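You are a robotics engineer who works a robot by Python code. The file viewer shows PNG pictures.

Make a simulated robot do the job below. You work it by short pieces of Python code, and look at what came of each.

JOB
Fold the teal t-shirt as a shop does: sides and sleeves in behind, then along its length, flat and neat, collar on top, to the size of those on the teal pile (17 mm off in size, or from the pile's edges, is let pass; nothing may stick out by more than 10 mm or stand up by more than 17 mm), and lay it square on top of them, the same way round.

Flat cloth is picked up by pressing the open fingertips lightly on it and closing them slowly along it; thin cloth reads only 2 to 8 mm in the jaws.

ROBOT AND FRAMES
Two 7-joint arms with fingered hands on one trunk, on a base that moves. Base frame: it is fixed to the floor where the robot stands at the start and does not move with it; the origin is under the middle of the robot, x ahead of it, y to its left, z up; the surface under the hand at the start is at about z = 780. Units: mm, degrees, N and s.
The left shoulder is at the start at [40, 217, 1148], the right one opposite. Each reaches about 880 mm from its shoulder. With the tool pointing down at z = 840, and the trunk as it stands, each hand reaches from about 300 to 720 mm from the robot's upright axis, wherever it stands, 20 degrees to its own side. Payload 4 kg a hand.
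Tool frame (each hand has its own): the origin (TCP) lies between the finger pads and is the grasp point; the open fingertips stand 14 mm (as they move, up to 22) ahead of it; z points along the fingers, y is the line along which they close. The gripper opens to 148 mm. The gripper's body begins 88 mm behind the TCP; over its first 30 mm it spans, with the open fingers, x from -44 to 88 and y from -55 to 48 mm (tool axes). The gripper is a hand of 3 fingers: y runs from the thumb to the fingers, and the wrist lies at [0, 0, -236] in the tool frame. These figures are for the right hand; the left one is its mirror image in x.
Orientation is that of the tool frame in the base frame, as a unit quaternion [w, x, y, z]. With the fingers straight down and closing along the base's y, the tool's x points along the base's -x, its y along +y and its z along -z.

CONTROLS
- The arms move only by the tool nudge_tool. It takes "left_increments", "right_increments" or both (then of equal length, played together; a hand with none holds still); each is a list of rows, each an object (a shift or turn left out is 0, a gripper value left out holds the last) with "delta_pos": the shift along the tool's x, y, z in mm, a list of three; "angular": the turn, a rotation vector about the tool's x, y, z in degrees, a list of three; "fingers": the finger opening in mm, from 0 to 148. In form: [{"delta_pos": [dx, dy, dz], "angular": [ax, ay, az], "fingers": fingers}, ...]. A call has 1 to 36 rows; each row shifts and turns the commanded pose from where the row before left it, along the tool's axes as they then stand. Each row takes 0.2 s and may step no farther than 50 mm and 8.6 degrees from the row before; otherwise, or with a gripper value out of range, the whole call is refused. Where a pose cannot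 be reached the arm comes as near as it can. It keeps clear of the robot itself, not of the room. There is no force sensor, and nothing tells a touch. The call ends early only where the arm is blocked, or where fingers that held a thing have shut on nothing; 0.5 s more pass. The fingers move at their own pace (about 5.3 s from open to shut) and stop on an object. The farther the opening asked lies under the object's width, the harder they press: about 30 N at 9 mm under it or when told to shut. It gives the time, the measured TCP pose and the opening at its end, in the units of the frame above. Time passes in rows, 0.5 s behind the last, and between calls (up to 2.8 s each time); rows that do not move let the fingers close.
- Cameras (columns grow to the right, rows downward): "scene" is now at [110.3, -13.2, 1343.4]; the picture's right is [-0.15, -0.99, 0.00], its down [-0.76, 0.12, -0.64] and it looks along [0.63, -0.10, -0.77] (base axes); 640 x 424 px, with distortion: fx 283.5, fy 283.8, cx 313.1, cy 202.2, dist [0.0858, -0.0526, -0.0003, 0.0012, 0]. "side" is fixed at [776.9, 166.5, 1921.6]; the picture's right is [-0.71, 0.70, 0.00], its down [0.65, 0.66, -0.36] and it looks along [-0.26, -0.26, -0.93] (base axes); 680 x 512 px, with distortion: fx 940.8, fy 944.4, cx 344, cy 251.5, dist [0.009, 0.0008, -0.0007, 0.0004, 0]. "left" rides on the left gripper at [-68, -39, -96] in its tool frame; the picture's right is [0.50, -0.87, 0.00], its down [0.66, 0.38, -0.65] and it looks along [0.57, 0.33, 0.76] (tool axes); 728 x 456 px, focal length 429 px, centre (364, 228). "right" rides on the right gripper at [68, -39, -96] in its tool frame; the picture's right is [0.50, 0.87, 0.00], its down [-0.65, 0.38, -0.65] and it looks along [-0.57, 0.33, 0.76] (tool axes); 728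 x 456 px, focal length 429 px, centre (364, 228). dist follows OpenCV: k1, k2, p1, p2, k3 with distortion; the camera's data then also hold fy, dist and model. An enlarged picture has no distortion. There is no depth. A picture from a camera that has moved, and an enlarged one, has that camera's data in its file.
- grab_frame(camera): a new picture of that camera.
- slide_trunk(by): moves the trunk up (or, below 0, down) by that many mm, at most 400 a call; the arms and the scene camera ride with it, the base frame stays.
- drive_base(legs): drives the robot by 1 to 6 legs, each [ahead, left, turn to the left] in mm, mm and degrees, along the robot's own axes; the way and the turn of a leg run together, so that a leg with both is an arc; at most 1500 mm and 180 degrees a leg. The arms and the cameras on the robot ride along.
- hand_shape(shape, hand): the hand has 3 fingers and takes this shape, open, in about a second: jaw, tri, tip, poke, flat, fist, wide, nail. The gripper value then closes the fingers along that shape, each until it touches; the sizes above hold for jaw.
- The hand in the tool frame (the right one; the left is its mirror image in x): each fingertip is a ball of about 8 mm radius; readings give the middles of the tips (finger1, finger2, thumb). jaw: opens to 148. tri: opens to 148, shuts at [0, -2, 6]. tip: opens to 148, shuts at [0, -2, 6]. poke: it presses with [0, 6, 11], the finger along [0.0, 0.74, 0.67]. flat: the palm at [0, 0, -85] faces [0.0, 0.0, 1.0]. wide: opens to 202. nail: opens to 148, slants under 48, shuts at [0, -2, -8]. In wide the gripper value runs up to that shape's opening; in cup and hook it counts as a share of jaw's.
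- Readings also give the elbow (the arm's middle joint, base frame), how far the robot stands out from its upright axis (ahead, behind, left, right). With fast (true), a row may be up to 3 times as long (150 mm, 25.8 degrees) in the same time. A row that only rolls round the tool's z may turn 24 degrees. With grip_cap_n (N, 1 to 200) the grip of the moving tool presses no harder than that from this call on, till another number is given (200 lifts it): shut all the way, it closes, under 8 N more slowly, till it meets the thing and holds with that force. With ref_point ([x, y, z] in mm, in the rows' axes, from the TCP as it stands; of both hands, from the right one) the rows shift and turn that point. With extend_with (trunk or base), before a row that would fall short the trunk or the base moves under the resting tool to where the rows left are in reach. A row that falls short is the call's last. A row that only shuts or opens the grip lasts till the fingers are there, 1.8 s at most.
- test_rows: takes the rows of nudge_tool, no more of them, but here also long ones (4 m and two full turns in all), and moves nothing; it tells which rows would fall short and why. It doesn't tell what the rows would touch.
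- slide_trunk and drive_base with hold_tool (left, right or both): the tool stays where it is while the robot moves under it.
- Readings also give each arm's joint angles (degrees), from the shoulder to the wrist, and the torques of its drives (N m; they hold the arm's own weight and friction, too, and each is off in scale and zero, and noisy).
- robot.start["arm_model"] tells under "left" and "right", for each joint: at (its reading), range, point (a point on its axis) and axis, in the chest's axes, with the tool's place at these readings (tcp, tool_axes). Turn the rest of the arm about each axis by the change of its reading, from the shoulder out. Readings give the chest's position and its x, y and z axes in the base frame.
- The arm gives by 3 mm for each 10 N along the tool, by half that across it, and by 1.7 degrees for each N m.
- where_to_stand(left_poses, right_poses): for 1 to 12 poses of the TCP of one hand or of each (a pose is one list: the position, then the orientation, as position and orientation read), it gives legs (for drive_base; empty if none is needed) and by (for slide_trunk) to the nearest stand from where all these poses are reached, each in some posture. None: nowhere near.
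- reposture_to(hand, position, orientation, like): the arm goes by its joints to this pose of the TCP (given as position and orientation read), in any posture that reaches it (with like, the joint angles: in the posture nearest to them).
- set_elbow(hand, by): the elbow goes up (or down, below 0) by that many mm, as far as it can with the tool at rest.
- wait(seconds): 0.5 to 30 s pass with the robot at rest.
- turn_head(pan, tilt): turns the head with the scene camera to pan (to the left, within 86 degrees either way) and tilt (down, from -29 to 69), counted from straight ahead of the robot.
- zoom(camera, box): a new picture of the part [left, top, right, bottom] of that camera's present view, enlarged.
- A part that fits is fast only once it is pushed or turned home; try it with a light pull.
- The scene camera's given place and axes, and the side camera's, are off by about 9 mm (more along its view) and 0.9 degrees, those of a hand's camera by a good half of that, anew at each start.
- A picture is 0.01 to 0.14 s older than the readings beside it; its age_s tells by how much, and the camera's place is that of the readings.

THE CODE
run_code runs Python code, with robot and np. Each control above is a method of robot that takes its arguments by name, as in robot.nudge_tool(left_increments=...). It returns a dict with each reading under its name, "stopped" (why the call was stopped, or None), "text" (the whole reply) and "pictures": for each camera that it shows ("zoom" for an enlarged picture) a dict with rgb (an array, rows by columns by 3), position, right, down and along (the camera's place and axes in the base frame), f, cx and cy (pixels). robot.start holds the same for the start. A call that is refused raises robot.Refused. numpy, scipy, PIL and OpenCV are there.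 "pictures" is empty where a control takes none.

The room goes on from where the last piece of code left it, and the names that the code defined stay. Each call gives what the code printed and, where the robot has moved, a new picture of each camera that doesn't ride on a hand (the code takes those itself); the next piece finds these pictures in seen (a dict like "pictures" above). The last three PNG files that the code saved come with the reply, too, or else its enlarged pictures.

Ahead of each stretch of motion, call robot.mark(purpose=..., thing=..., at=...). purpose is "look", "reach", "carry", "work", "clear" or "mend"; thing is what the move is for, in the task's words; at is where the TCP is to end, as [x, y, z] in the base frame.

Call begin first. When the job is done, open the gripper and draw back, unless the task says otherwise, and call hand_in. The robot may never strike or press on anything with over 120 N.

Request:
begin()

```text
The code runs in /workdir/runs/start0.
time: 0.0
left_position: [469.7, 139.2, 999.3]
left_orientation: [-0.001, 0.0, 1.0, 0.0]
left_finger_gap: 148.0
left_shape: jaw
left_fingertips: [[-69.9, 41.5, 5.2], [70.5, 41.2, 5.5], [0.2, -82.7, 5.9]]
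left_joint angles: [101.6, 33.8, -89.5, 106.0, -117.2, 115.1, -55.6]
left_joint torques: [16.2, -0.91, 8.11, -2.11, -0.06, -0.02, 0.1]
left_elbow: [354.0, 395.0, 1213.0]
right_position: [407.5, -196.1, 1024.1]
right_orientation: [-0.001, 0.0, 1.0, 0.0]
right_finger_gap: 148.0
right_shape: jaw
right_fingertips: [[71.3, 41.4, 6.4], [-70.5, 41.0, 5.8], [0.5, -81.7, 5.6]]
right_joint angles: [95.7, 44.3, -74.1, 120.2, -125.0, 132.5, 119.5]
right_joint torques: [12.79, -0.89, 6.38, -1.15, 0.12, -0.02, -0.05]
right_elbow: [319.0, -451.0, 1184.0]
trunk travel left (down, up): [-318.0, 187.0]
robot x, y, heading: [-1.3, -2.8, 0.2]
stands out: [560.0, 280.0, 460.0, 520.0]
chest position: [5.2, -0.4, 1147.0]
chest axes: [[1.0, 0.0, -0.0046], [0.0, 1.0, 0.0003], [0.0046, -0.0003, 1.0]]
head pan, tilt: [-8.6, 50.1]
at 0 s; pictures: scene, side
```

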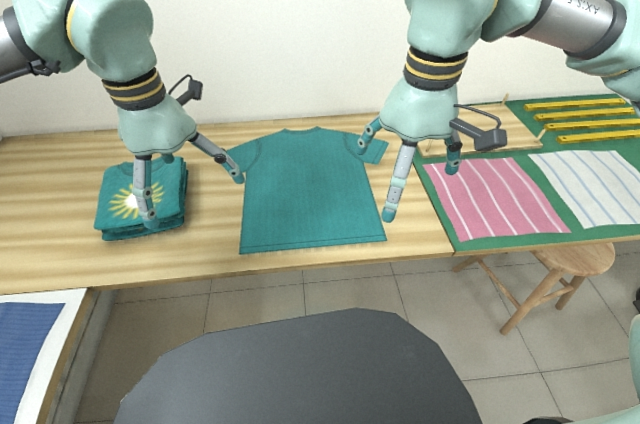

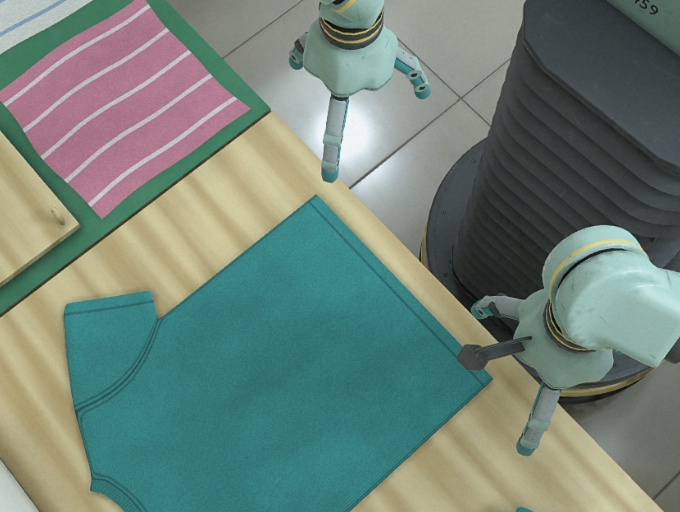

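```python
import json
print(robot.start.keys())
for k,v in robot.start.items():
    if k not in('pictures','text'): print(k, v)
for c,p in robot.start['pictures'].items():
    print(c,{k:(v if k!='rgb' else v.shape) for k,v in p.items()})
z1=robot.zoom(camera='scene',box=[70,130,220,260])
z2=robot.zoom(camera='scene',box=[205,105,415,270])
print({k:(v if k!='rgb' else v.shape) for k,v in z1['pictures']['zoom'].items()})
```

```text
dict_keys(['stopped', 'text', 'time', 'left_position', 'left_orientation', 'left_finger_gap', 'left_shape', 'left_fingertips', 'left_joint angles', 'left_joint torques', 'left_elbow', 'right_position', 'right_orientation', 'right_finger_gap', 'right_shape', 'right_fingertips', 'right_joint angles', 'right_joint torques', 'right_elbow', 'trunk travel left (down, up)', 'robot x, y, heading', 'stands out', 'chest position', 'chest axes', 'head pan, tilt', 'pictures', 'arm_model'])
stopped None
time 0.0
left_position [469.7, 139.2, 999.3]
left_orientation [-0.001, 0.0, 1.0, 0.0]
left_finger_gap 148.0
left_shape jaw
left_fingertips [[-69.9, 41.5, 5.2], [70.5, 41.2, 5.5], [0.2, -82.7, 5.9]]
left_joint angles [101.6, 33.8, -89.5, 106.0, -117.2, 115.1, -55.6]
left_joint torques [16.2, -0.91, 8.11, -2.11, -0.06, -0.02, 0.1]
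left_elbow [354.0, 395.0, 1213.0]
right_position [407.5, -196.1, 1024.1]
right_orientation [-0.001, 0.0, 1.0, 0.0]
right_finger_gap 148.0
right_shape jaw
right_fingertips [[71.3, 41.4, 6.4], [-70.5, 41.0, 5.8], [0.5, -81.7, 5.6]]
right_joint angles [95.7, 44.3, -74.1, 120.2, -125.0, 132.5, 119.5]
right_joint torques [12.79, -0.89, 6.38, -1.15, 0.12, -0.02, -0.05]
right_elbow [319.0, -451.0, 1184.0]
trunk travel left (down, up) [-318.0, 187.0]
robot x, y, heading [-1.3, -2.8, 0.2]
stands out [560.0, 280.0, 460.0, 520.0]
chest position [5.2, -0.4, 1147.0]
chest axes [[1.0, 0.0, -0.0046], [0.0, 1.0, 0.0003], [0.0046, -0.0003, 1.0]]
head pan, tilt [-8.6, 50.1]
arm_model {'left': {'at': [101.64, 33.79, -89.53, 105.99, -117.17, 115.15, -55.61], 'range': [[-66.0, 170.0], [-23.0, 147.0], [-147.0, 147.0], [2.0, 144.0], [-164.0, 164.0], [-164.0, 164.0], [-172.0, 172.0]], 'point': [[34.8, 146.8, 0.9], [34.8, 216.9, 0.9], [123.9, 277.9, 19.7], [348.1, 395.1, 67.2], [402.5, 319.7, 79.4], [458.7, 139.8, 92.9], [459.2, 139.8, 37.9]], 'axis': [[0.0, -1.0, 0.0003], [-0.2063, 0.0003, 0.9785], [-0.8132, -0.5563, -0.1713], [0.2107, -0.0071, -0.9775], [-0.2976, 0.952, -0.071], [0.4852, 0.7146, 0.5039], [-0.008, 0.0002, 1.0]], 'slides': [False, False, False, False, False, False, False], 'tcp': [460.6, 139.8, -142.8], 'tool_axes': [[-1.0, 0.0001, -0.008], [0.0001, 1.0, -0.0002], [0.008, -0.0002, -1.0]]}, 'right': {'at': [95.67, 44.29, -74.07, 120.2, -125.0, 132.53, 119.54], 'range': [[-66.0, 170.0], [-23.0, 147.0], [-147.0, 147.0], [2.0, 144.0], [-164.0, 164.0], [-164.0, 164.0], [-172.0, 172.0]], 'point': [[34.8, -146.0, 1.0], [34.8, -216.2, 1.1], [112.8, -292.7, 9.2], [314.0, -450.6, 38.4], [359.5, -374.2, 68.5], [396.3, -195.4, 117.3], [396.7, -195.4, 62.3]], 'axis': [[0.0, -1.0, 0.0003], [0.1033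, -0.0003, -0.9947], [0.7119, -0.6983, 0.0741], [-0.29, -0.1962, 0.9367], [0.1947, 0.9462, 0.2584], [-0.4233, 0.7532, -0.5035], [0.0081, 0.0001, -1.0]], 'slides': [False, False, False, False, False, False, False], 'tcp': [398.2, -195.4, -118.4], 'tool_axes': [[-1.0, -0.0006, -0.0081], [-0.0006, 1.0, 0.0001], [0.0081, 0.0001, -1.0]]}}
scene {'position': array([ 110.3,  -13.2, 1343.4]), 'right': array([-1.503e-01, -9.886e-01,  4.000e-04]), 'down': array([-0.7612,  0.1155, -0.6382]), 'along': array([ 0.6309, -0.0962, -0.7699]), 'f': 283.5, 'cx': 313.1, 'cy': 202.2, 'fy': 283.8, 'dist': array([ 0.0858, -0.0526, -0.0003,  0.0012,  0.    ]), 'model': 'radial', 'age_s': 0.051, 'rgb': (424, 640, 3)}
right {'position': array([ 339.6, -236.2, 1120.9]), 'right': array([-0.5005,  0.8658,  0.0012]), 'down': array([0.6566, 0.3786, 0.6523]), 'along': array([ 0.5643,  0.3272, -0.758 ]), 'f': 429.2, 'cx': 364.0, 'cy': 228.0, 'age_s': 0.03, 'rgb': (456, 728, 3)}
left {'position': array([ 538.1,   99.3, 1095.9]), 'right': array([-0.5   , -0.8661,  0.0017]), 'down': array([-0.6536,  0.3786,  0.6552]), 'along': array([-0.5682,  0.3265, -0.7554]), 'f': 429.2, 'cx': 364.0, 'cy': 228.0, 'age_s': 0.033, 'rgb': (456, 728, 3)}
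side {'position': array([ 776.9,  166.5, 1921.6]), 'right': array([-0.7123,  0.7019,  0.    ]), 'down': array([ 0.6537,  0.6634, -0.3642]), 'along': array([-0.2556, -0.2594, -0.9313]), 'f': 940.8, 'cx': 344.0, 'cy': 251.5, 'fy': 944.4, 'dist': array([ 0.009 ,  0.0008, -0.0007,  0.0004,  0.    ]), 'model': 'radial', 'age_s': 0.048, 'rgb': (512, 680, 3)}
{'position': array([ 110.3,  -13.2, 1343.4]), 'right': array([-1.503e-01, -9.886e-01,  4.000e-04]), 'down': array([-0.7612,  0.1155, -0.6382]), 'along': array([ 0.6309, -0.0962, -0.7699]), 'f': 933.0, 'cx': 859.3, 'cy': 234.2, 'age_s': 0.051, 'rgb': (422, 640, 3)}
at 0 s; pictures: 002_zoom.png, 003_zoom.png
```

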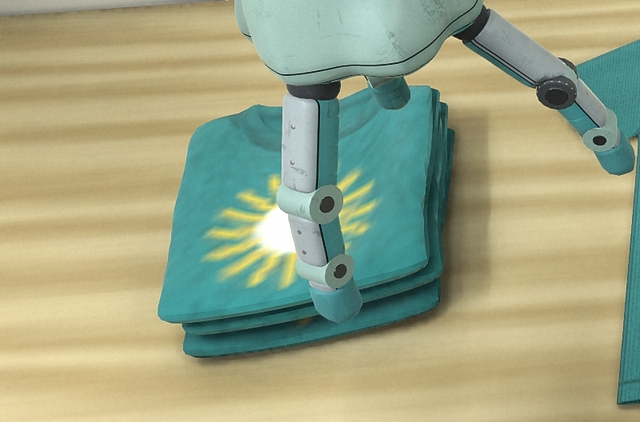

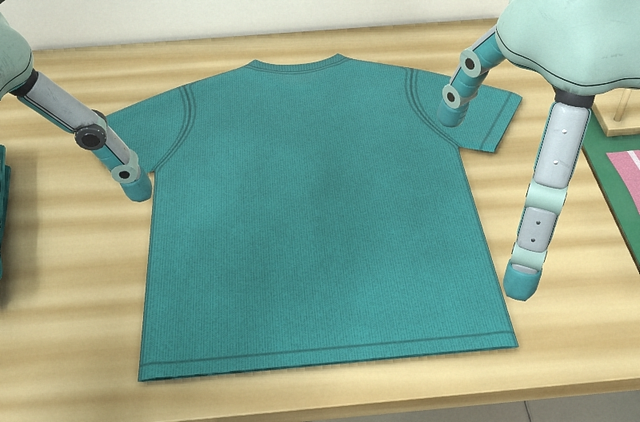

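```python
import cv2
from PIL import Image, ImageDraw
def proj(p,P):
    P=np.asarray(P,float); d=P-p['position']
    x=d@p['right']; y=d@p['down']; z=d@p['along']
    x=x/z;y=y/z
    if 'dist' in p and p['dist'] is not None:
        k1,k2,p1,p2,k3=p['dist']; r2=x*x+y*y
        rad=1+k1*r2+k2*r2*r2+k3*r2**3
        x,y=x*rad+2*p1*x*y+p2*(r2+2*x*x), y*rad+p1*(r2+2*y*y)+2*p2*x*y
    return np.stack([p['cx']+p['f']*x,p['cy']+p.get('fy',p['f'])*y],-1)
def ray(p,u,v):
    x=(u-p['cx'])/p['f']; y=(v-p['cy'])/p.get('fy',p['f'])
    if 'dist' in p and p['dist'] is not None:
        q=cv2.undistortPoints(np.array([[[x,y]]],float),np.eye(3),np.array(p['dist'],float))[0,0]; x,y=q
    d=p['along']+x*p['right']+y*p['down']; return d/np.linalg.norm(d)
def hit(p,u,v,z=780):
    d=ray(p,u,v); t=(z-p['position'][2])/d[2]; return p['position']+t*d
def tri(obs):
    A=np.zeros((3,3));b=np.zeros(3)
    for p,u,v in obs:
        d=ray(p,u,v);M=np.eye(3)-np.outer(d,d);A+=M;b+=M@p['position']
    X=np.linalg.solve(A,b)
    return X,[np.linalg.norm(np.cross(X-p['position'],ray(p,u,v))) for p,u,v in obs]
def ortho(p,xr=(350,950),yr=(-350,550),z=780,s=1.2,grid=50,name=None):
    xs=np.arange(xr[1],xr[0],-1/s); ys=np.arange(yr[1],yr[0],-1/s)
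    X,Y=np.meshgrid(xs,ys,indexing='ij')
    P=np.stack([X,Y,np.full_like(X,z)],-1)
    uv=proj(p,P).astype(np.float32)
    behind=((P-p['position'])@p['along'])<=0
    uv[behind]=-10
    im=cv2.remap(np.ascontiguousarray(p['rgb']),uv[...,0],uv[...,1],cv2.INTER_CUBIC)
    I=Image.fromarray(im); 
    if grid:
        D=ImageDraw.Draw(I,'RGBA')
        for x in range(int(np.ceil(xr[0]/grid))*grid,int(xr[1])+1,grid):
            r=(xr[1]-x)*s; D.line([(0,r),(I.width,r)],fill=(255,0,0,70)); D.text((2,r),str(x),fill=(255,0,0,255))
        for y in range(int(np.ceil(yr[0]/grid))*grid,int(yr[1])+1,grid):
            c=(yr[1]-y)*s; D.line([(c,0),(c,I.height)],fill=(255,0,0,70)); D.text((c+2,2),str(y),fill=(255,0,0,255))
    if name: I.save(name)
    return I
S0=robot.start['pictures']
ortho(S0['scene'],name='o_scene.png'); ortho(S0['side'],name='o_side.png')
Image.fromarray(np.vstack([S0['left']['rgb'],S0['right']['rgb']])).save('hands.png')
```

```text
at 0 s; pictures: o_scene.png, o_side.png, hands.png
```

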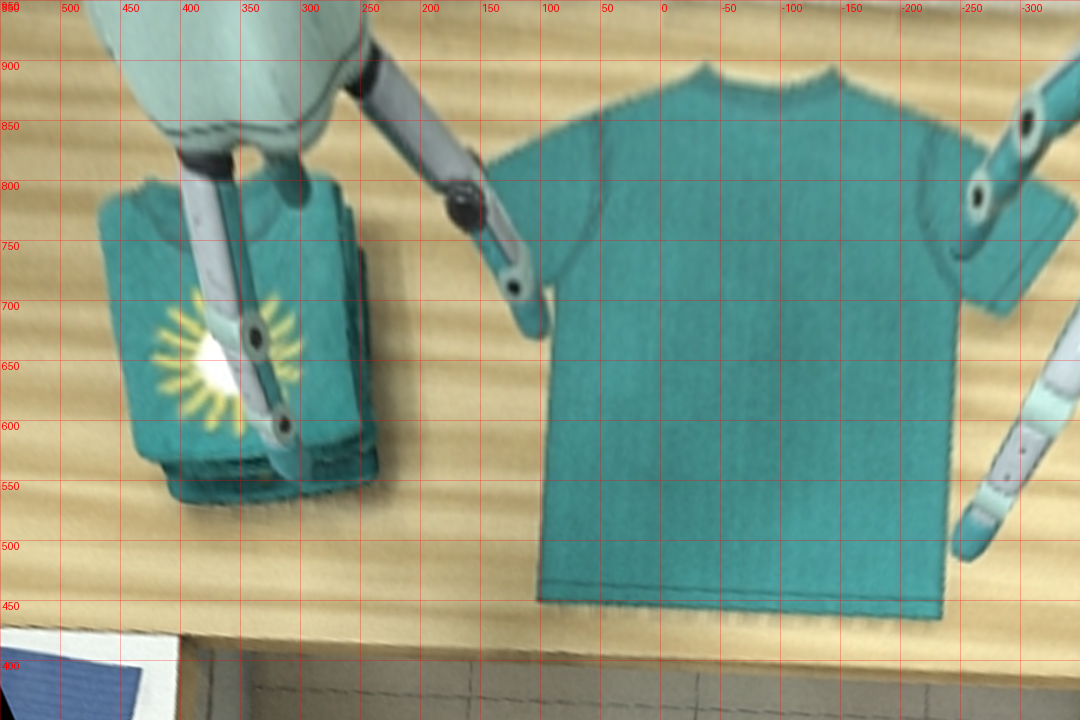

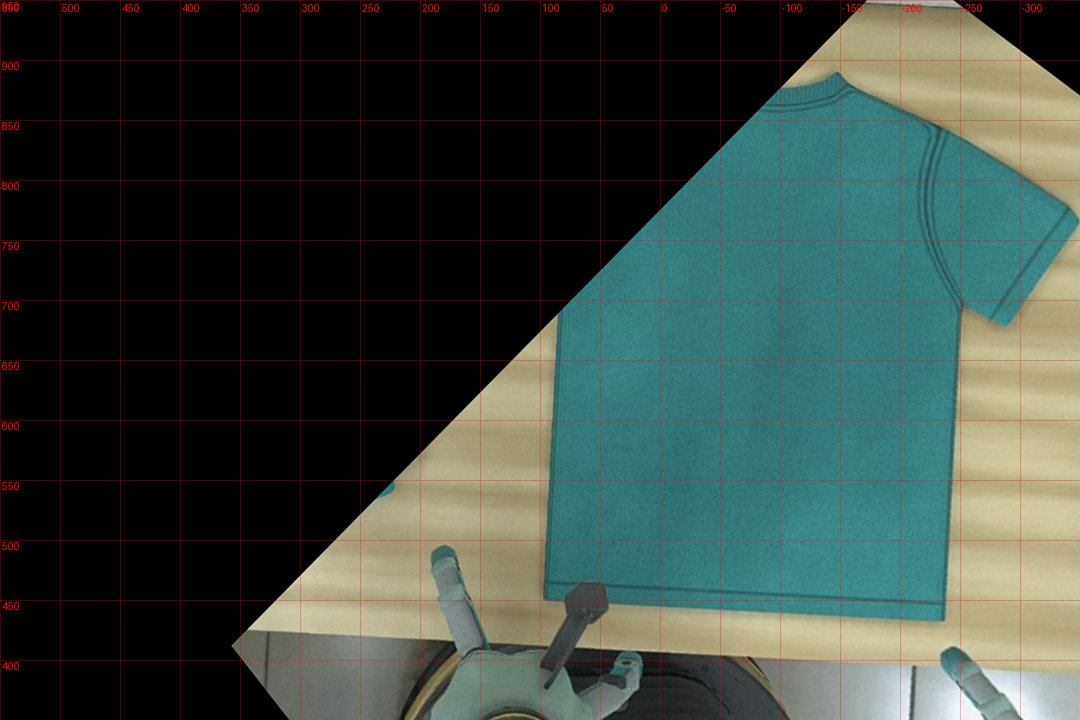

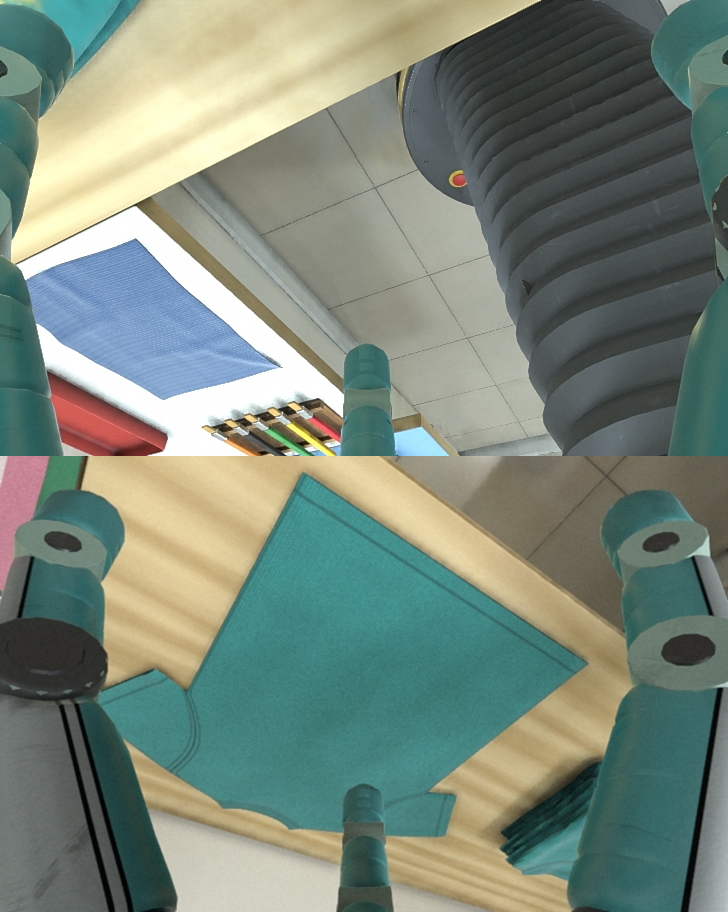

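```python
def zoom(cam,box,name=None):
    r=robot.zoom(camera=cam,box=box); p=r['pictures']['zoom']
    if name: Image.fromarray(p['rgb']).save(name)
    return p
za=zoom('right',[480,280,640,440],'za.png')
zb=zoom('scene',[225,215,325,275],'zb.png')
zc=zoom('side',[40,270,200,440],'zc.png')
```

```text
at 0 s; pictures: za.png, zb.png, zc.png
```

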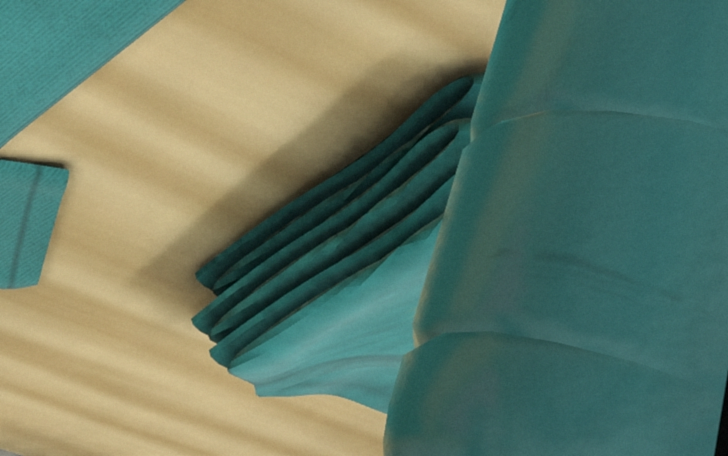

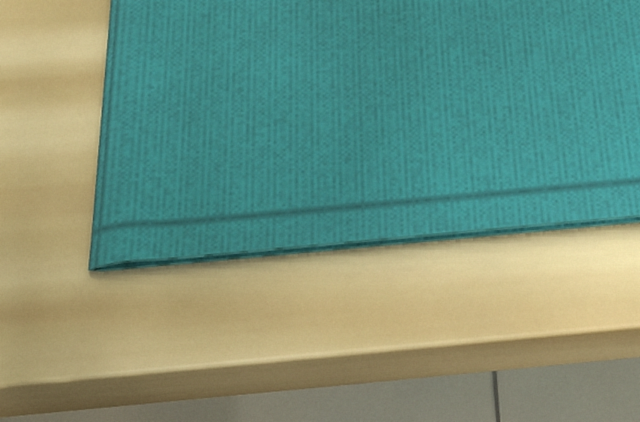

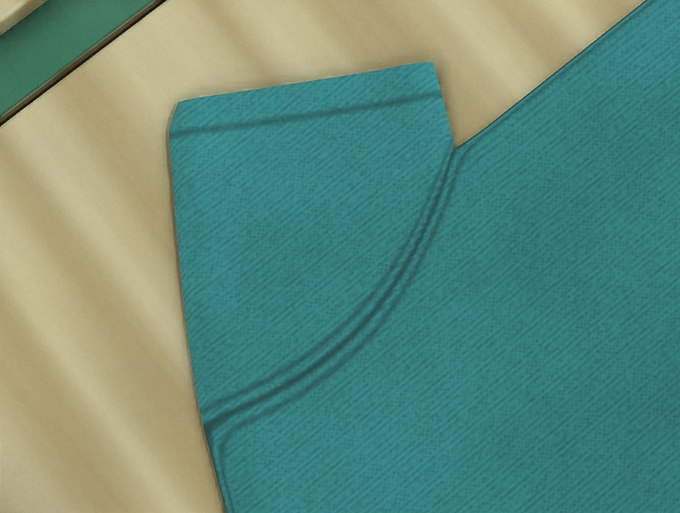

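```python
zd=zoom('side',[240,130,560,470],'zd.png')
ze=zoom('right',[90,0,620,400],'ze.png')
zf=zoom('scene',[85,150,200,250],'zf.png')
```

```text
at 0 s; pictures: zd.png, ze.png, zf.png
```

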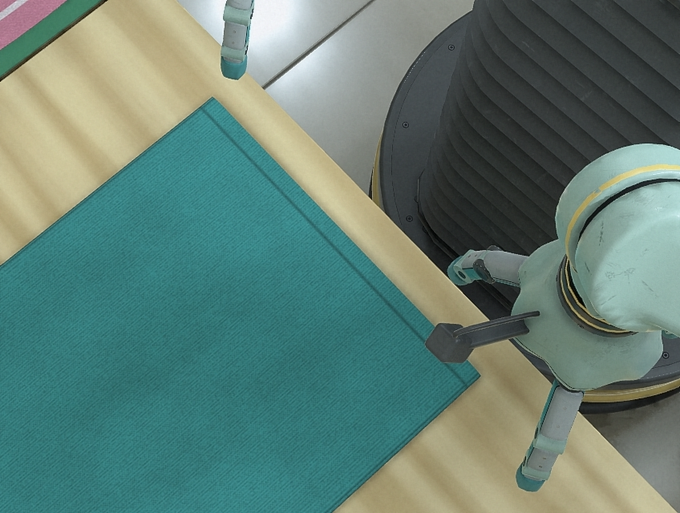

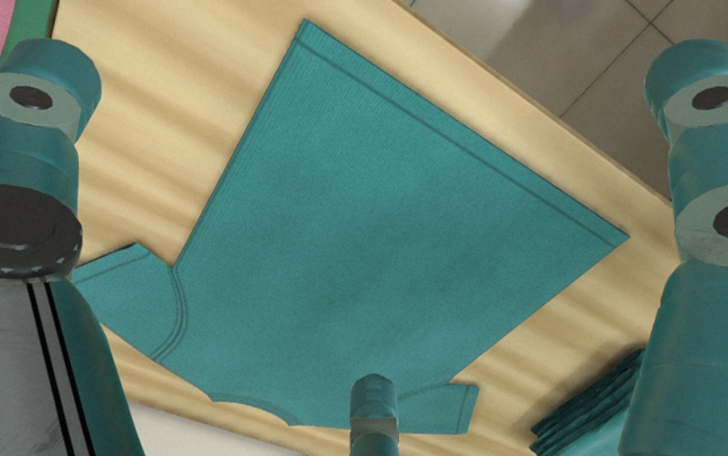

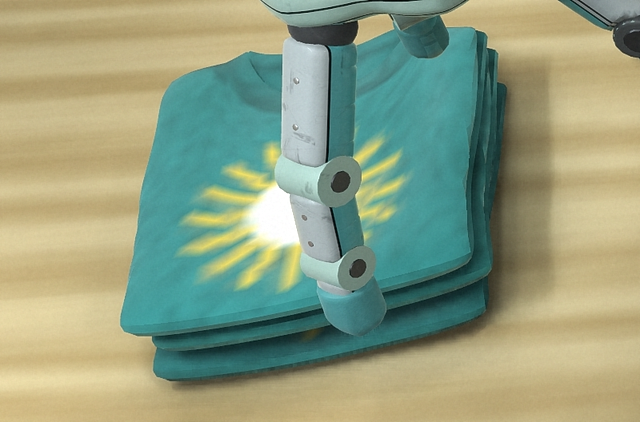

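```python
from scipy.spatial.transform import Rotation as Rot
from scipy.optimize import least_squares
z1p=z1['pictures']['zoom']; z2p=z2['pictures']['zoom']
def q2R(q): return Rot.from_quat([q[1],q[2],q[3],q[0]]).as_matrix()
obs={
'hemR':[('scene',z2p,518,346),('side',zd,213,97),('right',ze,305,18)],
'hemL':[('scene',zb,90,269),('side',zd,480,375),('right',ze,629,236)],
'pitR':[('scene',z2p,459,148),('side',zc,455,148),('right',ze,172,267)],
'pitL':[('scene',z2p,154,172),('right',ze,449,382)],
'slRlo':[('scene',z2p,495,152),('side',zc,432,62),('right',ze,135,243)],
'slRhi':[('scene',z2p,522,96),('side',zc,178,101)],
'colR':[('scene',z2p,338,54),('side',S0['side'],91,490),('right',ze,213,401)],
'colL':[('scene',z2p,254,60),('right',ze,289,425)],
'shR':[('scene',z2p,412,68),('side',zc,207,428),('right',ze,154,359)],
}
for k,o in obs.items():
    X,e=tri([(p,u,v) for c,p,u,v in o]); print(k,X.round(1),np.round(e,1),[hit(p,u,v,783)[:2].round(0) for c,p,u,v in o])
# fingertips
def tips(side,R):
    M=q2R(R[side+'_orientation']); return [np.array(R[side+'_position'])+M@np.array(t) for t in R[side+'_fingertips']]
im=Image.fromarray(S0['scene']['rgb']).resize((1280,848),Image.BICUBIC);D=ImageDraw.Draw(im)
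im2=Image.fromarray(S0['side']['rgb']).resize((1360,1024),Image.BICUBIC);D2=ImageDraw.Draw(im2)
for s in('left','right'):
    for t in tips(s,robot.start):
        u,v=proj(S0['scene'],t)*2+0.5; D.ellipse([u-3,v-3,u+3,v+3],fill='red')
        u,v=proj(S0['side'],t)*2+0.5; D2.ellipse([u-3,v-3,u+3,v+3],fill='red')
im.save('a.png');im2.save('b.png')
print('pile far right top corner', tri([(zf,474,28),(za,258,396)]))
print('pile far right bottom corner', tri([(zf,506,86),(za,196,274)]))
print('pile near right bottom corner', tri([(zf,485,312),(za,468,76)]))
```

```text
hemR [ 433.9 -233.   784.3] [2.9 1.1 3.2] [array([ 432., -234.]), array([ 434., -235.]), array([ 437., -231.])]
hemL [453.1  98.7 776. ] [4.7 3.8 6. ] [array([447., 101.]), array([452.,  97.]), array([456.,  89.])]
pitR [ 695.  -250.2  780.5] [1.4 1.5 2.5] [array([ 692., -250.]), array([ 696., -251.]), array([ 692., -248.])]
pitL [723.   90.8 768.2] [2. 2.] [array([704.,  88.]), array([710.,  78.])]
slRlo [ 677.8 -285.3  785.2] [2.1 0.7 2.1] [array([ 680., -288.]), array([ 678., -286.]), array([ 680., -283.])]
slRhi [ 765.4 -346.9  786.4] [0.4 0.4] [array([ 770., -349.]), array([ 765., -348.])]
colR [ 889.5 -145.7  779.9] [1.  0.8 0.4] [array([ 886., -144.]), array([ 889., -146.]), array([ 884., -147.])]
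colL [908.8 -37.8 769.5] [0.5 0.5] [array([889., -37.]), array([888., -45.])]
shR [ 843.2 -230.3  781.2] [1.5 1.2 2.6] [array([ 843., -231.]), array([ 844., -231.]), array([ 837., -229.])]
pile far right top corner (array([730.06807315, 242.44022214, 843.74501942]), [np.float64(4.3799010034266415), np.float64(4.379901003426573)])
pile far right bottom corner (array([757.5792955 , 251.75574401, 765.72077558]), [np.float64(1.9257017684414126), np.float64(1.9257017684416686)])
pile near right bottom corner (array([565.24089124, 240.44360227, 767.52341287]), [np.float64(2.966480253048341), np.float64(2.966480253048417)])
at 0 s; pictures: a.png, b.png
```

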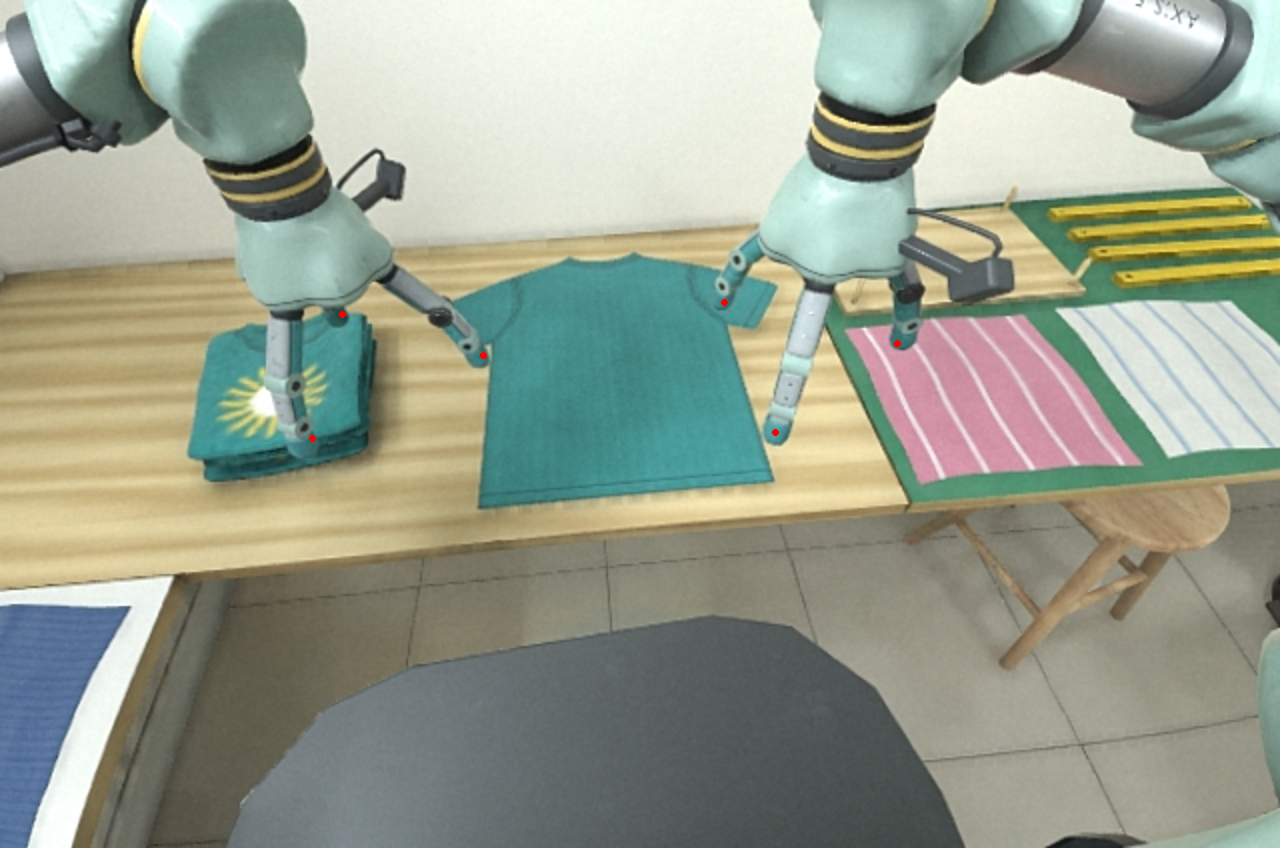

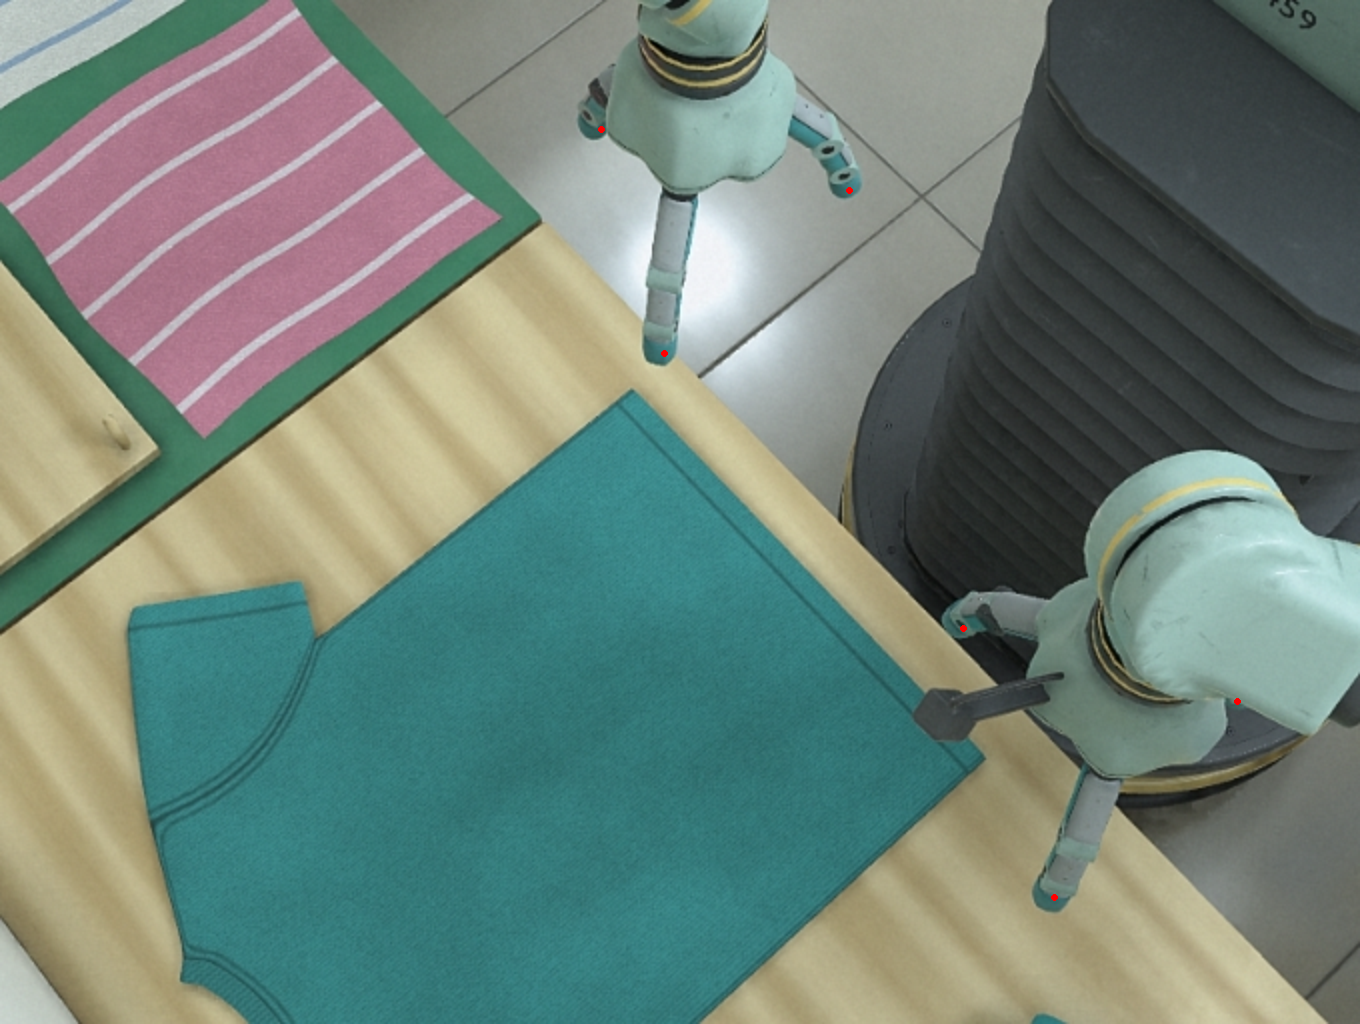

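```python
def corr(p,d):
    # d: rotvec (deg, camera axes), shift (mm, camera axes)
    M=np.stack([p['right'],p['down'],p['along']],1)
    M2=M@Rot.from_rotvec(np.radians(d[:3])).as_matrix()
    q=dict(p); q['right'],q['down'],q['along']=M2.T; q['position']=p['position']+M@d[3:6]; return q
cams=['scene','side','right']
names=list(obs)
tl=tips('left',robot.start);tr=tips('right',robot.start)
tipobs=[('scene',S0['scene'],tl[2],479/2,355/2),('scene',S0['scene'],tl[1],304/2,441/2),('scene',S0['scene'],tr[0],777/2,431/2),('scene',S0['scene'],tr[2],905/2,337/2),('scene',S0['scene'],tr[1],727/2,298/2),
('side',S0['side'],tr[1],660/2,349/2),('side',S0['side'],tr[0],846/2,184/2),('side',S0['side'],tl[0],1050/2,895/2),('side',S0['side'],tl[2],958/2,622/2)]
def res(x):
    d={c:x[6*i:6*i+6] for i,c in enumerate(cams)}; z0=x[18]; P=x[19:].reshape(-1,2); r=[]
    for k,Pk in zip(names,P):
        for c,p,u,v in obs[k]:
            q=corr(p,d[c]); r+=list(np.cross(np.r_[Pk,z0]-q['position'],ray(q,u,v))/1.0)
    for c,p,T,u,v in tipobs:
        q=corr(p,d[c]); r+=list(np.cross(T-q['position'],ray(q,u,v))/4)
    for c in cams:
        s=0.55 if c=='right' else 1
        r+=list(d[c][:3]/(0.55*s))+list(d[c][3:]/(np.array([4,4,7])*s))
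    r.append((z0-783)/5)
    return np.array(r)
x0=np.r_[np.zeros(18),783,np.array([hit(obs[k][0][1],*obs[k][0][2:],783)[:2] for k in names]).ravel()]
sol=least_squares(res,x0); x=sol.x
CAL={c:x[6*i:6*i+6] for i,c in enumerate(cams)}; CAL['left']=np.zeros(6)
print({c:v.round(2) for c,v in CAL.items()},x[18],sol.cost)
PT={k:P for k,P in zip(names,x[19:].reshape(-1,2))}
for k in PT: print(k,PT[k].round(1))
zfc=corr(zf,CAL['scene']);zac=corr(za,CAL['right'])
print('far right top', tri([(zfc,474,28),(zac,258,396)]))
print('far right bottom', tri([(zfc,506,86),(zac,196,274)]))
print('near right bottom', tri([(zfc,485,312),(zac,468,76)]))
for z in(825,835,845):
    print(z,[hit(zfc,u,v,z)[:2].round(0) for u,v in[(121,327),(470,258),(474,28),(168,86),(250,52)]])
print([hit(zfc,u,v,785)[:2].round(0) for u,v in[(154,375),(485,312),(506,86)]])
print('sleeve L',[hit(corr(ze,CAL['right']),u,v,x[18])[:2].round(0) for u,v in[(478,385),(468,433)]])
ortho(zfc,xr=(480,800),yr=(180,480),z=835,s=2.5,grid=20,name='a.png')
```

```text
{'scene': array([ 0.27, -0.5 ,  0.66,  3.93,  2.27, 11.76]), 'side': array([-0.22,  0.07,  0.08,  0.55, -0.42,  2.22]), 'right': array([ 0.02,  0.35,  0.13,  1.14,  0.36, -7.48]), 'left': array([0., 0., 0., 0., 0., 0.])} 779.7667116465517 17.442364334014073
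hemR [ 434.4 -230. ]
hemL [453.2 101.2]
pitR [ 695.3 -247. ]
pitL [712.7  88.2]
slRlo [ 679.9 -283.4]
slRhi [ 766.8 -344.3]
colR [ 889.9 -143. ]
colL [895.3 -37.8]
shR [ 843.9 -227.7]
far right top (array([716.17516003, 233.10024178, 857.58170931]), [np.float64(2.9782312000271585), np.float64(2.978231200026768)])
far right bottom (array([743.66886842, 243.24397486, 781.33518966]), [np.float64(0.08591723701523246), np.float64(0.08591723701529852)])
near right bottom (array([555.3833767 , 231.39152918, 784.21719835]), [np.float64(0.5462263906799332), np.float64(0.5462263906797622)])
825 [array([543., 398.]), array([560., 225.]), array([752., 249.]), array([729., 428.]), array([753., 386.])]
835 [array([535., 389.]), array([551., 221.]), array([740., 244.]), array([717., 419.]), array([740., 378.])]
845 [array([526., 381.]), array([543., 216.]), array([727., 239.]), array([705., 410.]), array([728., 370.])]
[array([540., 402.]), array([554., 231.]), array([740., 242.])]
sleeve L [array([701., 123.]), array([795., 179.])]
at 0 s; pictures: a.png
```

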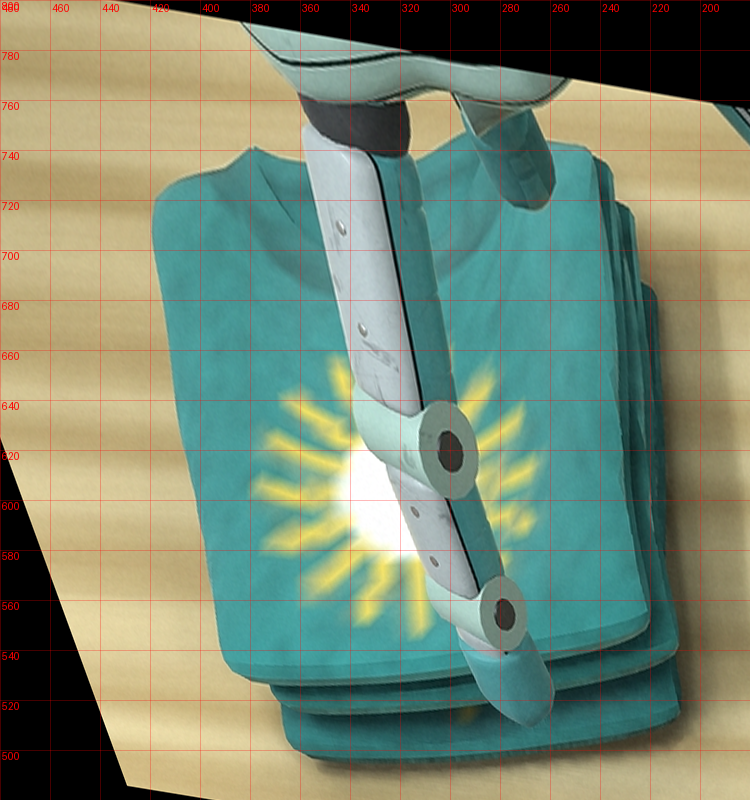

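```python
sc0=corr(S0['scene'],CAL['scene']); sd0=corr(S0['side'],CAL['side'])
print(tri([(sc0,718/2,617/2),(sd0,1065/2,112/2)]),tri([(sc0,413/2,665/2),(sd0,1290/2,305/2)]),tri([(sc0,793/2,627/2),(sd0,1048/2,68/2)]))
print('table edge',[hit(sc0,u/2,v/2,778).round(0) for u,v in[(175,575),(500,541),(905,504),(0,588)]])
print('side table',[hit(sc0,u/2,v/2,778).round(0) for u,v in[(175,577),(65,845)]])
print('wall',[hit(sc0,u/2,v/2,778).round(0) for u,v in[(50,268),(450,248),(740,228)]])
AM=robot.start['arm_model']
def fk(side,q,chest=None):
    m=AM[side]; R=np.eye(3); t=np.zeros(3); pts=[]
    for i in range(7):
        p=np.array(m['point'][i]);a=np.array(m['axis'][i]);a=a/np.linalg.norm(a)
        pts.append(R@p+t)
        Ri=Rot.from_rotvec(a*np.radians(q[i]-m['at'][i])).as_matrix()
        t=R@(p-Ri@p)+t; R=R@Ri
    P=R@np.array(m['tcp'])+t; M=R@np.array(m['tool_axes']).T; pts=np.array(pts)
    if chest is not None:
        c,C=chest; P=C@P+c; M=C@M; pts=pts@C.T+c
    return P,M,pts
for s in('left','right'):
    P,M,pts=fk(s,AM[s]['at']); print(P,np.linalg.norm(np.diff(pts,axis=0),axis=1),np.linalg.norm(pts[5]-pts[1]))
    for e in (2,10,20,30,60,144):
        q=list(AM[s]['at']);q[3]=e; pts=fk(s,q)[2]; print(e,np.linalg.norm(pts[5]-pts[1]).round(0),end='; ')
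    print()
print(robot.start['text'])
```

```text
(array([ 219.49594829,  -88.75488267, 1021.58872372]), [np.float64(9.06938287326033), np.float64(9.069382873260336)]) (array([ 221.74747055,   72.24440313, 1024.38145157]), [np.float64(7.927677706163603), np.float64(7.9276777061635695)]) (array([ 206.59828122, -119.6681278 , 1024.22731839]), [np.float64(3.093735507396384), np.float64(3.093735507396371)])
table edge [array([429., 400., 778.]), array([411.,  79., 778.]), array([ 386., -358.,  778.]), array([442., 576., 778.])]
side table [array([427., 400., 778.]), array([205., 420., 778.])]
wall [array([1001.,  771.,  778.]), array([954., 153., 778.]), array([ 928., -331.,  778.])]
[ 460.6  139.8 -142.8] [ 70.1        109.60497251 257.40576917  93.7729172  188.95687339
  55.00227268] 440.56738417635955
2 644.0; 10 646.0; 20 644.0; 30 637.0; 60 589.0; 144 269.0; 
[ 398.2 -195.4 -118.4] [ 70.20007123 109.55300087 257.42278454  93.87875159 188.95798475
  55.00145453] 380.2858530106004
2 644.0; 10 646.0; 20 644.0; 30 637.0; 60 589.0; 144 269.0; 
time: 0.0
left_position: [469.7, 139.2, 999.3]
left_orientation: [-0.001, 0.0, 1.0, 0.0]
left_finger_gap: 148.0
left_shape: jaw
left_fingertips: [[-69.9, 41.5, 5.2], [70.5, 41.2, 5.5], [0.2, -82.7, 5.9]]
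left_joint angles: [101.6, 33.8, -89.5, 106.0, -117.2, 115.1, -55.6]
left_joint torques: [16.2, -0.91, 8.11, -2.11, -0.06, -0.02, 0.1]
left_elbow: [354.0, 395.0, 1213.0]
right_position: [407.5, -196.1, 1024.1]
right_orientation: [-0.001, 0.0, 1.0, 0.0]
right_finger_gap: 148.0
right_shape: jaw
right_fingertips: [[71.3, 41.4, 6.4], [-70.5, 41.0, 5.8], [0.5, -81.7, 5.6]]
right_joint angles: [95.7, 44.3, -74.1, 120.2, -125.0, 132.5, 119.5]
right_joint torques: [12.79, -0.89, 6.38, -1.15, 0.12, -0.02, -0.05]
right_elbow: [319.0, -451.0, 1184.0]
trunk travel left (down, up): [-318.0, 187.0]
robot x, y, heading: [-1.3, -2.8, 0.2]
stands out: [560.0, 280.0, 460.0, 520.0]
chest position: [5.2, -0.4, 1147.0]
chest axes: [[1.0, 0.0, -0.0046], [0.0, 1.0, 0.0003], [0.0046, -0.0003, 1.0]]
head pan, tilt: [-8.6, 50.1]
at 0 s; pictures: none, as the robot has not moved
```

```python
R0=np.array([[-1,0,0],[0,1,0],[0,0,-1.]])
def Rz(a): return Rot.from_euler('z',a,degrees=True).as_matrix()
def Rax(ax,a): ax=np.array(ax,float); return Rot.from_rotvec(ax/np.linalg.norm(ax)*np.radians(a)).as_matrix()
def hv(h): return np.array([np.cos(np.radians(h)),np.sin(np.radians(h)),0])
def lean(h,a): return Rax(np.cross([0,0,-1.],hv(h)),a)   # fingers swing towards heading h by a
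def R2q(M): q=Rot.from_matrix(M).as_quat(); return [float(q[3]),float(q[0]),float(q[1]),float(q[2])]
O=np.array([443.8,-64.4,0]); TH=-3.28; U=hv(TH); V=hv(TH+90); ZT=778.
def W(u,v,h=0): return O+u*U+v*V+np.array([0,0,ZT+h])
def uv(P): d=np.r_[P[:2],0]-O; return np.array([d@U,d@V])
def sidefold_poses(sg):
    # sg=-1 right side, +1 left side
    m=lambda psi: psi if sg<0 else -180-psi
    out={}
    out['far0']=(W(318,sg*213,15), lean(TH+sg*22,15)@Rz(TH+m(68))@R0)
    out['far1']=(W(318,-sg*35,25), lean(TH+sg*90,30)@lean(TH-sg*15,22)@Rz(TH+m(105))@R0)
    out['near0']=(W(10,sg*137,15), lean(TH+180,5)@Rz(TH+m(30))@R0)
    out['near1']=(W(10,sg*45,25), lean(TH+sg*90,35)@lean(TH+180,5)@Rz(TH+m(30))@R0)
    return out
for dz in(0,-80):
  for sg in(-1,1):
    ps=sidefold_poses(sg); B=np.array([135,-47,0])
    for k,(P,M) in ps.items():
        sd=sg if k.startswith('far') else -sg
        sh=B+40*U+sd*217*V+np.array([0,0,1148+dz]); w=P-236*M[:,2]
        print(dz,sg,k,P.round(0),'wrist',w.round(0),'dist',np.linalg.norm(w-sh).round(0))
pl=lambda P,M: [float(a) for a in P]+R2q(M)
a=sidefold_poses(-1);b=sidefold_poses(1)
r=robot.where_to_stand(left_poses=[pl(*a['near0']),pl(*a['near1']),pl(*b['far0']),pl(*b['far1'])],right_poses=[pl(*a['far0']),pl(*a['far1']),pl(*b['near0']),pl(*b['near1'])])
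print(r['text'])
```

```text
0 -1 far0 [ 749. -295.  793.] wrist [ 694. -269. 1021.] dist 546.0
0 -1 far1 [763. -48. 803.] wrist [ 683.   47. 1004.] dist 624.0
0 -1 near0 [ 446. -202.  793.] wrist [ 466. -203. 1028.] dist 479.0
0 -1 near1 [ 451. -110.  803.] wrist [479.  24. 996.] dist 359.0
0 1 far0 [773. 130. 793.] wrist [ 716.  110. 1021.] dist 546.0
0 1 far1 [ 759. -118.  803.] wrist [ 669. -202. 1004.] dist 624.0
0 1 near0 [462.  72. 793.] wrist [ 482.   71. 1028.] dist 479.0
0 1 near1 [456. -20. 803.] wrist [ 469. -156.  996.] dist 360.0
-80 -1 far0 [ 749. -295.  793.] wrist [ 694. -269. 1021.] dist 533.0
-80 -1 far1 [763. -48. 803.] wrist [ 683.   47. 1004.] dist 611.0
-80 -1 near0 [ 446. -202.  793.] wrist [ 466. -203. 1028.] dist 465.0
-80 -1 near1 [ 451. -110.  803.] wrist [479.  24. 996.] dist 334.0
-80 1 far0 [773. 130. 793.] wrist [ 716.  110. 1021.] dist 533.0
-80 1 far1 [ 759. -118.  803.] wrist [ 669. -202. 1004.] dist 610.0
-80 1 near0 [462.  72. 793.] wrist [ 482.   71. 1028.] dist 466.0
-80 1 near1 [456. -20. 803.] wrist [ 469. -156.  996.] dist 334.0
legs: None
by: None
at 0 s; pictures: scene, side
```

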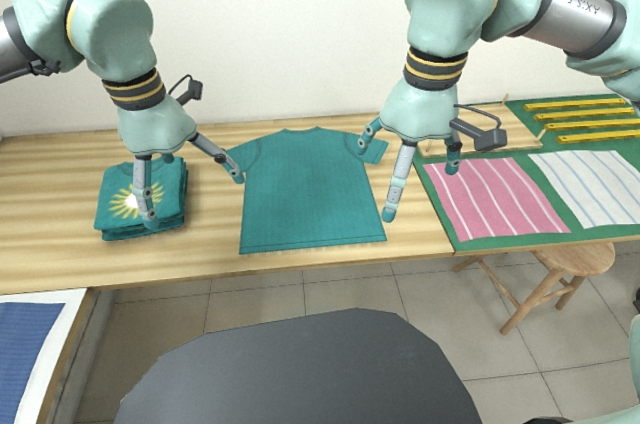

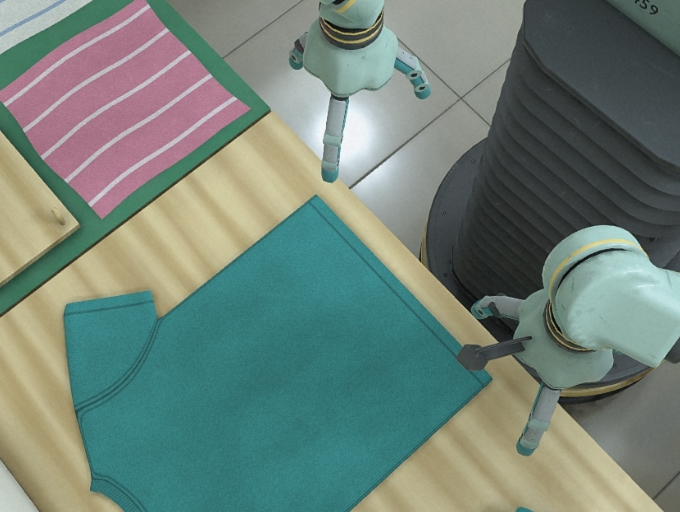

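```python
def chest_at(x,y,h,dz=0): return (np.array([x,y,1147+dz])+6.5*hv(h), Rz(h)@Rax([0,1,0],0.26))
def ik(side,P,M,chest,q0,w=0.02):
    lo,hi=np.array(AM[side]['range']).T
    q0=np.clip(q0,lo+1e-3,hi-1e-3)
    def f(q):
        p,m,_=fk(side,q,chest); return np.r_[p-P,200*Rot.from_matrix(m@M.T).as_rotvec(),w*(q-q0)]
    s=least_squares(f,q0,bounds=(lo,hi),max_nfev=60); return s.x,np.linalg.norm(s.fun[:6])
ch=chest_at(135,-47,TH)
for sg,ps in((-1,a),(1,b)):
    for k,(P,M) in ps.items():
        sd=sg if k.startswith('far') else -sg; side='left' if sd>0 else 'right'
        q,e=ik(side,P,M,ch,np.array(AM[side]['at']))
        r=robot.where_to_stand(**{side+'_poses':[pl(P,M)]})
        print(sg,k,side,q.round(0),round(e,1),fk(side,q,ch)[2][3].round(0),r['legs'],r['by'])
```

```text
-1 far0 right [  79.   30.  -95.   76. -137.   87.   48.] 0.0 [ 480. -438. 1084.] [[150.0, 0.0, 0.0]] -100.0
-1 far1 right [  82.  -17. -113.   42. -140.   97.   16.] 0.1 [ 508. -154. 1090.] [[150.0, 150.0, 0.0]] -100.0
-1 near0 left [  69.   -7.  -90.   96. -144.  114.    5.] 0.0 [ 517.   72. 1016.] [[75.0, -75.0, 0.0]] 0.0
-1 near1 left [  47.   27.  -71.  125. -141.   87.   -1.] 0.0 [452. 292. 925.] [] 0.0
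1 far0 left [  68.   29.  -74.   76. -156.  102.   36.] 0.0 [ 509.  299. 1029.] [[150.0, 0.0, 0.0], [0.0, 0.0, -15.0]] 0.0
1 far1 left [  78.  -16. -102.   42. -154.  103.   11.] 0.0 [ 517.   22. 1073.] [[150.0, -150.0, 0.0], [0.0, 0.0, -15.0]] 0.0
1 near0 right [  80.   -9. -102.   96. -125.   95.   18.] 0.0 [ 518. -202. 1078.] [[75.0, 0.0, 0.0]] 0.0
1 near1 right [  70.   29.  -99.  125. -130.   58.   22.] 0.0 [ 468. -433. 1031.] [] 0.0
at 0 s; pictures: scene, side
```

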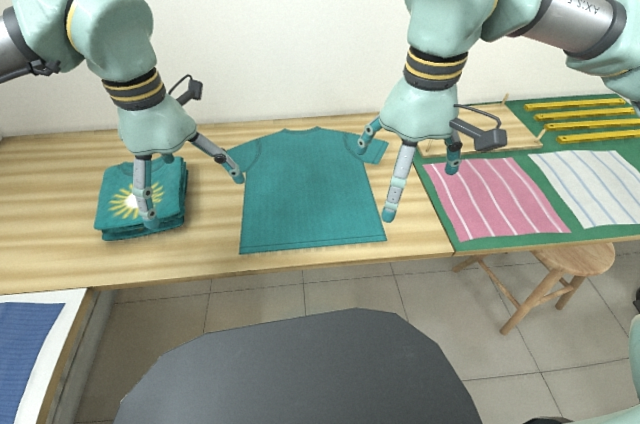

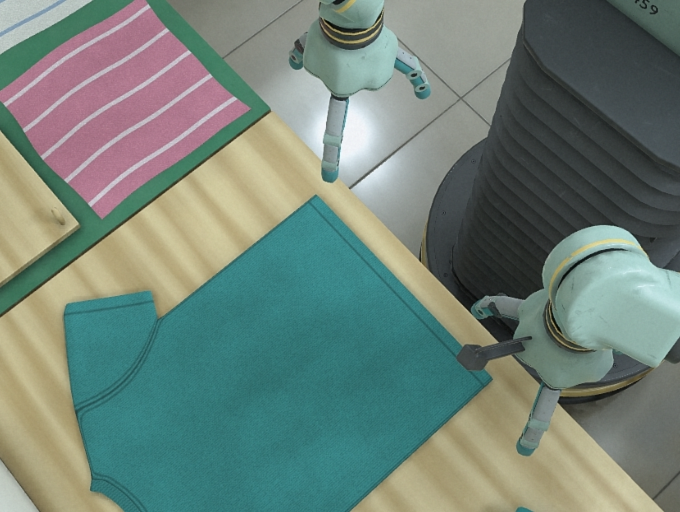

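```python
robot.mark(purpose='reach',thing='teal t-shirt',at=[545,-268,1024])
r=robot.drive_base(legs=[[141,-40,-3.4]])
print(r['text'])
LAST=r
```

```text
time: 2.3
left_position: [617.3, 67.8, 999.5]
left_orientation: [-0.001, 0.03, 1.0, 0.0]
left_finger_gap: 148.0
left_shape: jaw
left_fingertips: [[-69.9, 41.5, 5.2], [70.5, 41.2, 5.5], [0.2, -82.7, 5.9]]
left_joint angles: [101.6, 33.8, -89.6, 105.9, -117.2, 115.2, -55.6]
left_joint torques: [16.09, -1.22, 7.55, -2.59, -0.09, -0.09, 0.09]
left_elbow: [517.0, 329.0, 1213.0]
right_position: [535.7, -263.3, 1024.2]
right_orientation: [-0.001, 0.029, 1.0, 0.001]
right_finger_gap: 148.0
right_shape: jaw
right_fingertips: [[71.3, 41.4, 6.4], [-70.5, 41.0, 5.8], [0.5, -81.7, 5.6]]
right_joint angles: [95.6, 44.3, -74.1, 120.2, -125.0, 132.5, 119.5]
right_joint torques: [13.02, -0.79, 6.14, -1.46, 0.05, -0.08, -0.08]
right_elbow: [433.0, -513.0, 1184.0]
trunk travel left (down, up): [-318.0, 187.0]
robot x, y, heading: [142.9, -42.7, -3.5]
stands out: [560.0, 280.0, 460.0, 520.0]
chest position: [145.4, -44.2, 1147.0]
chest axes: [[0.9983, -0.0583, -0.004], [0.0583, 0.9983, 0.0002], [0.004, -0.0004, 1.0]]
head pan, tilt: [-8.6, 50.1]
at 2 s; pictures: scene, side
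```

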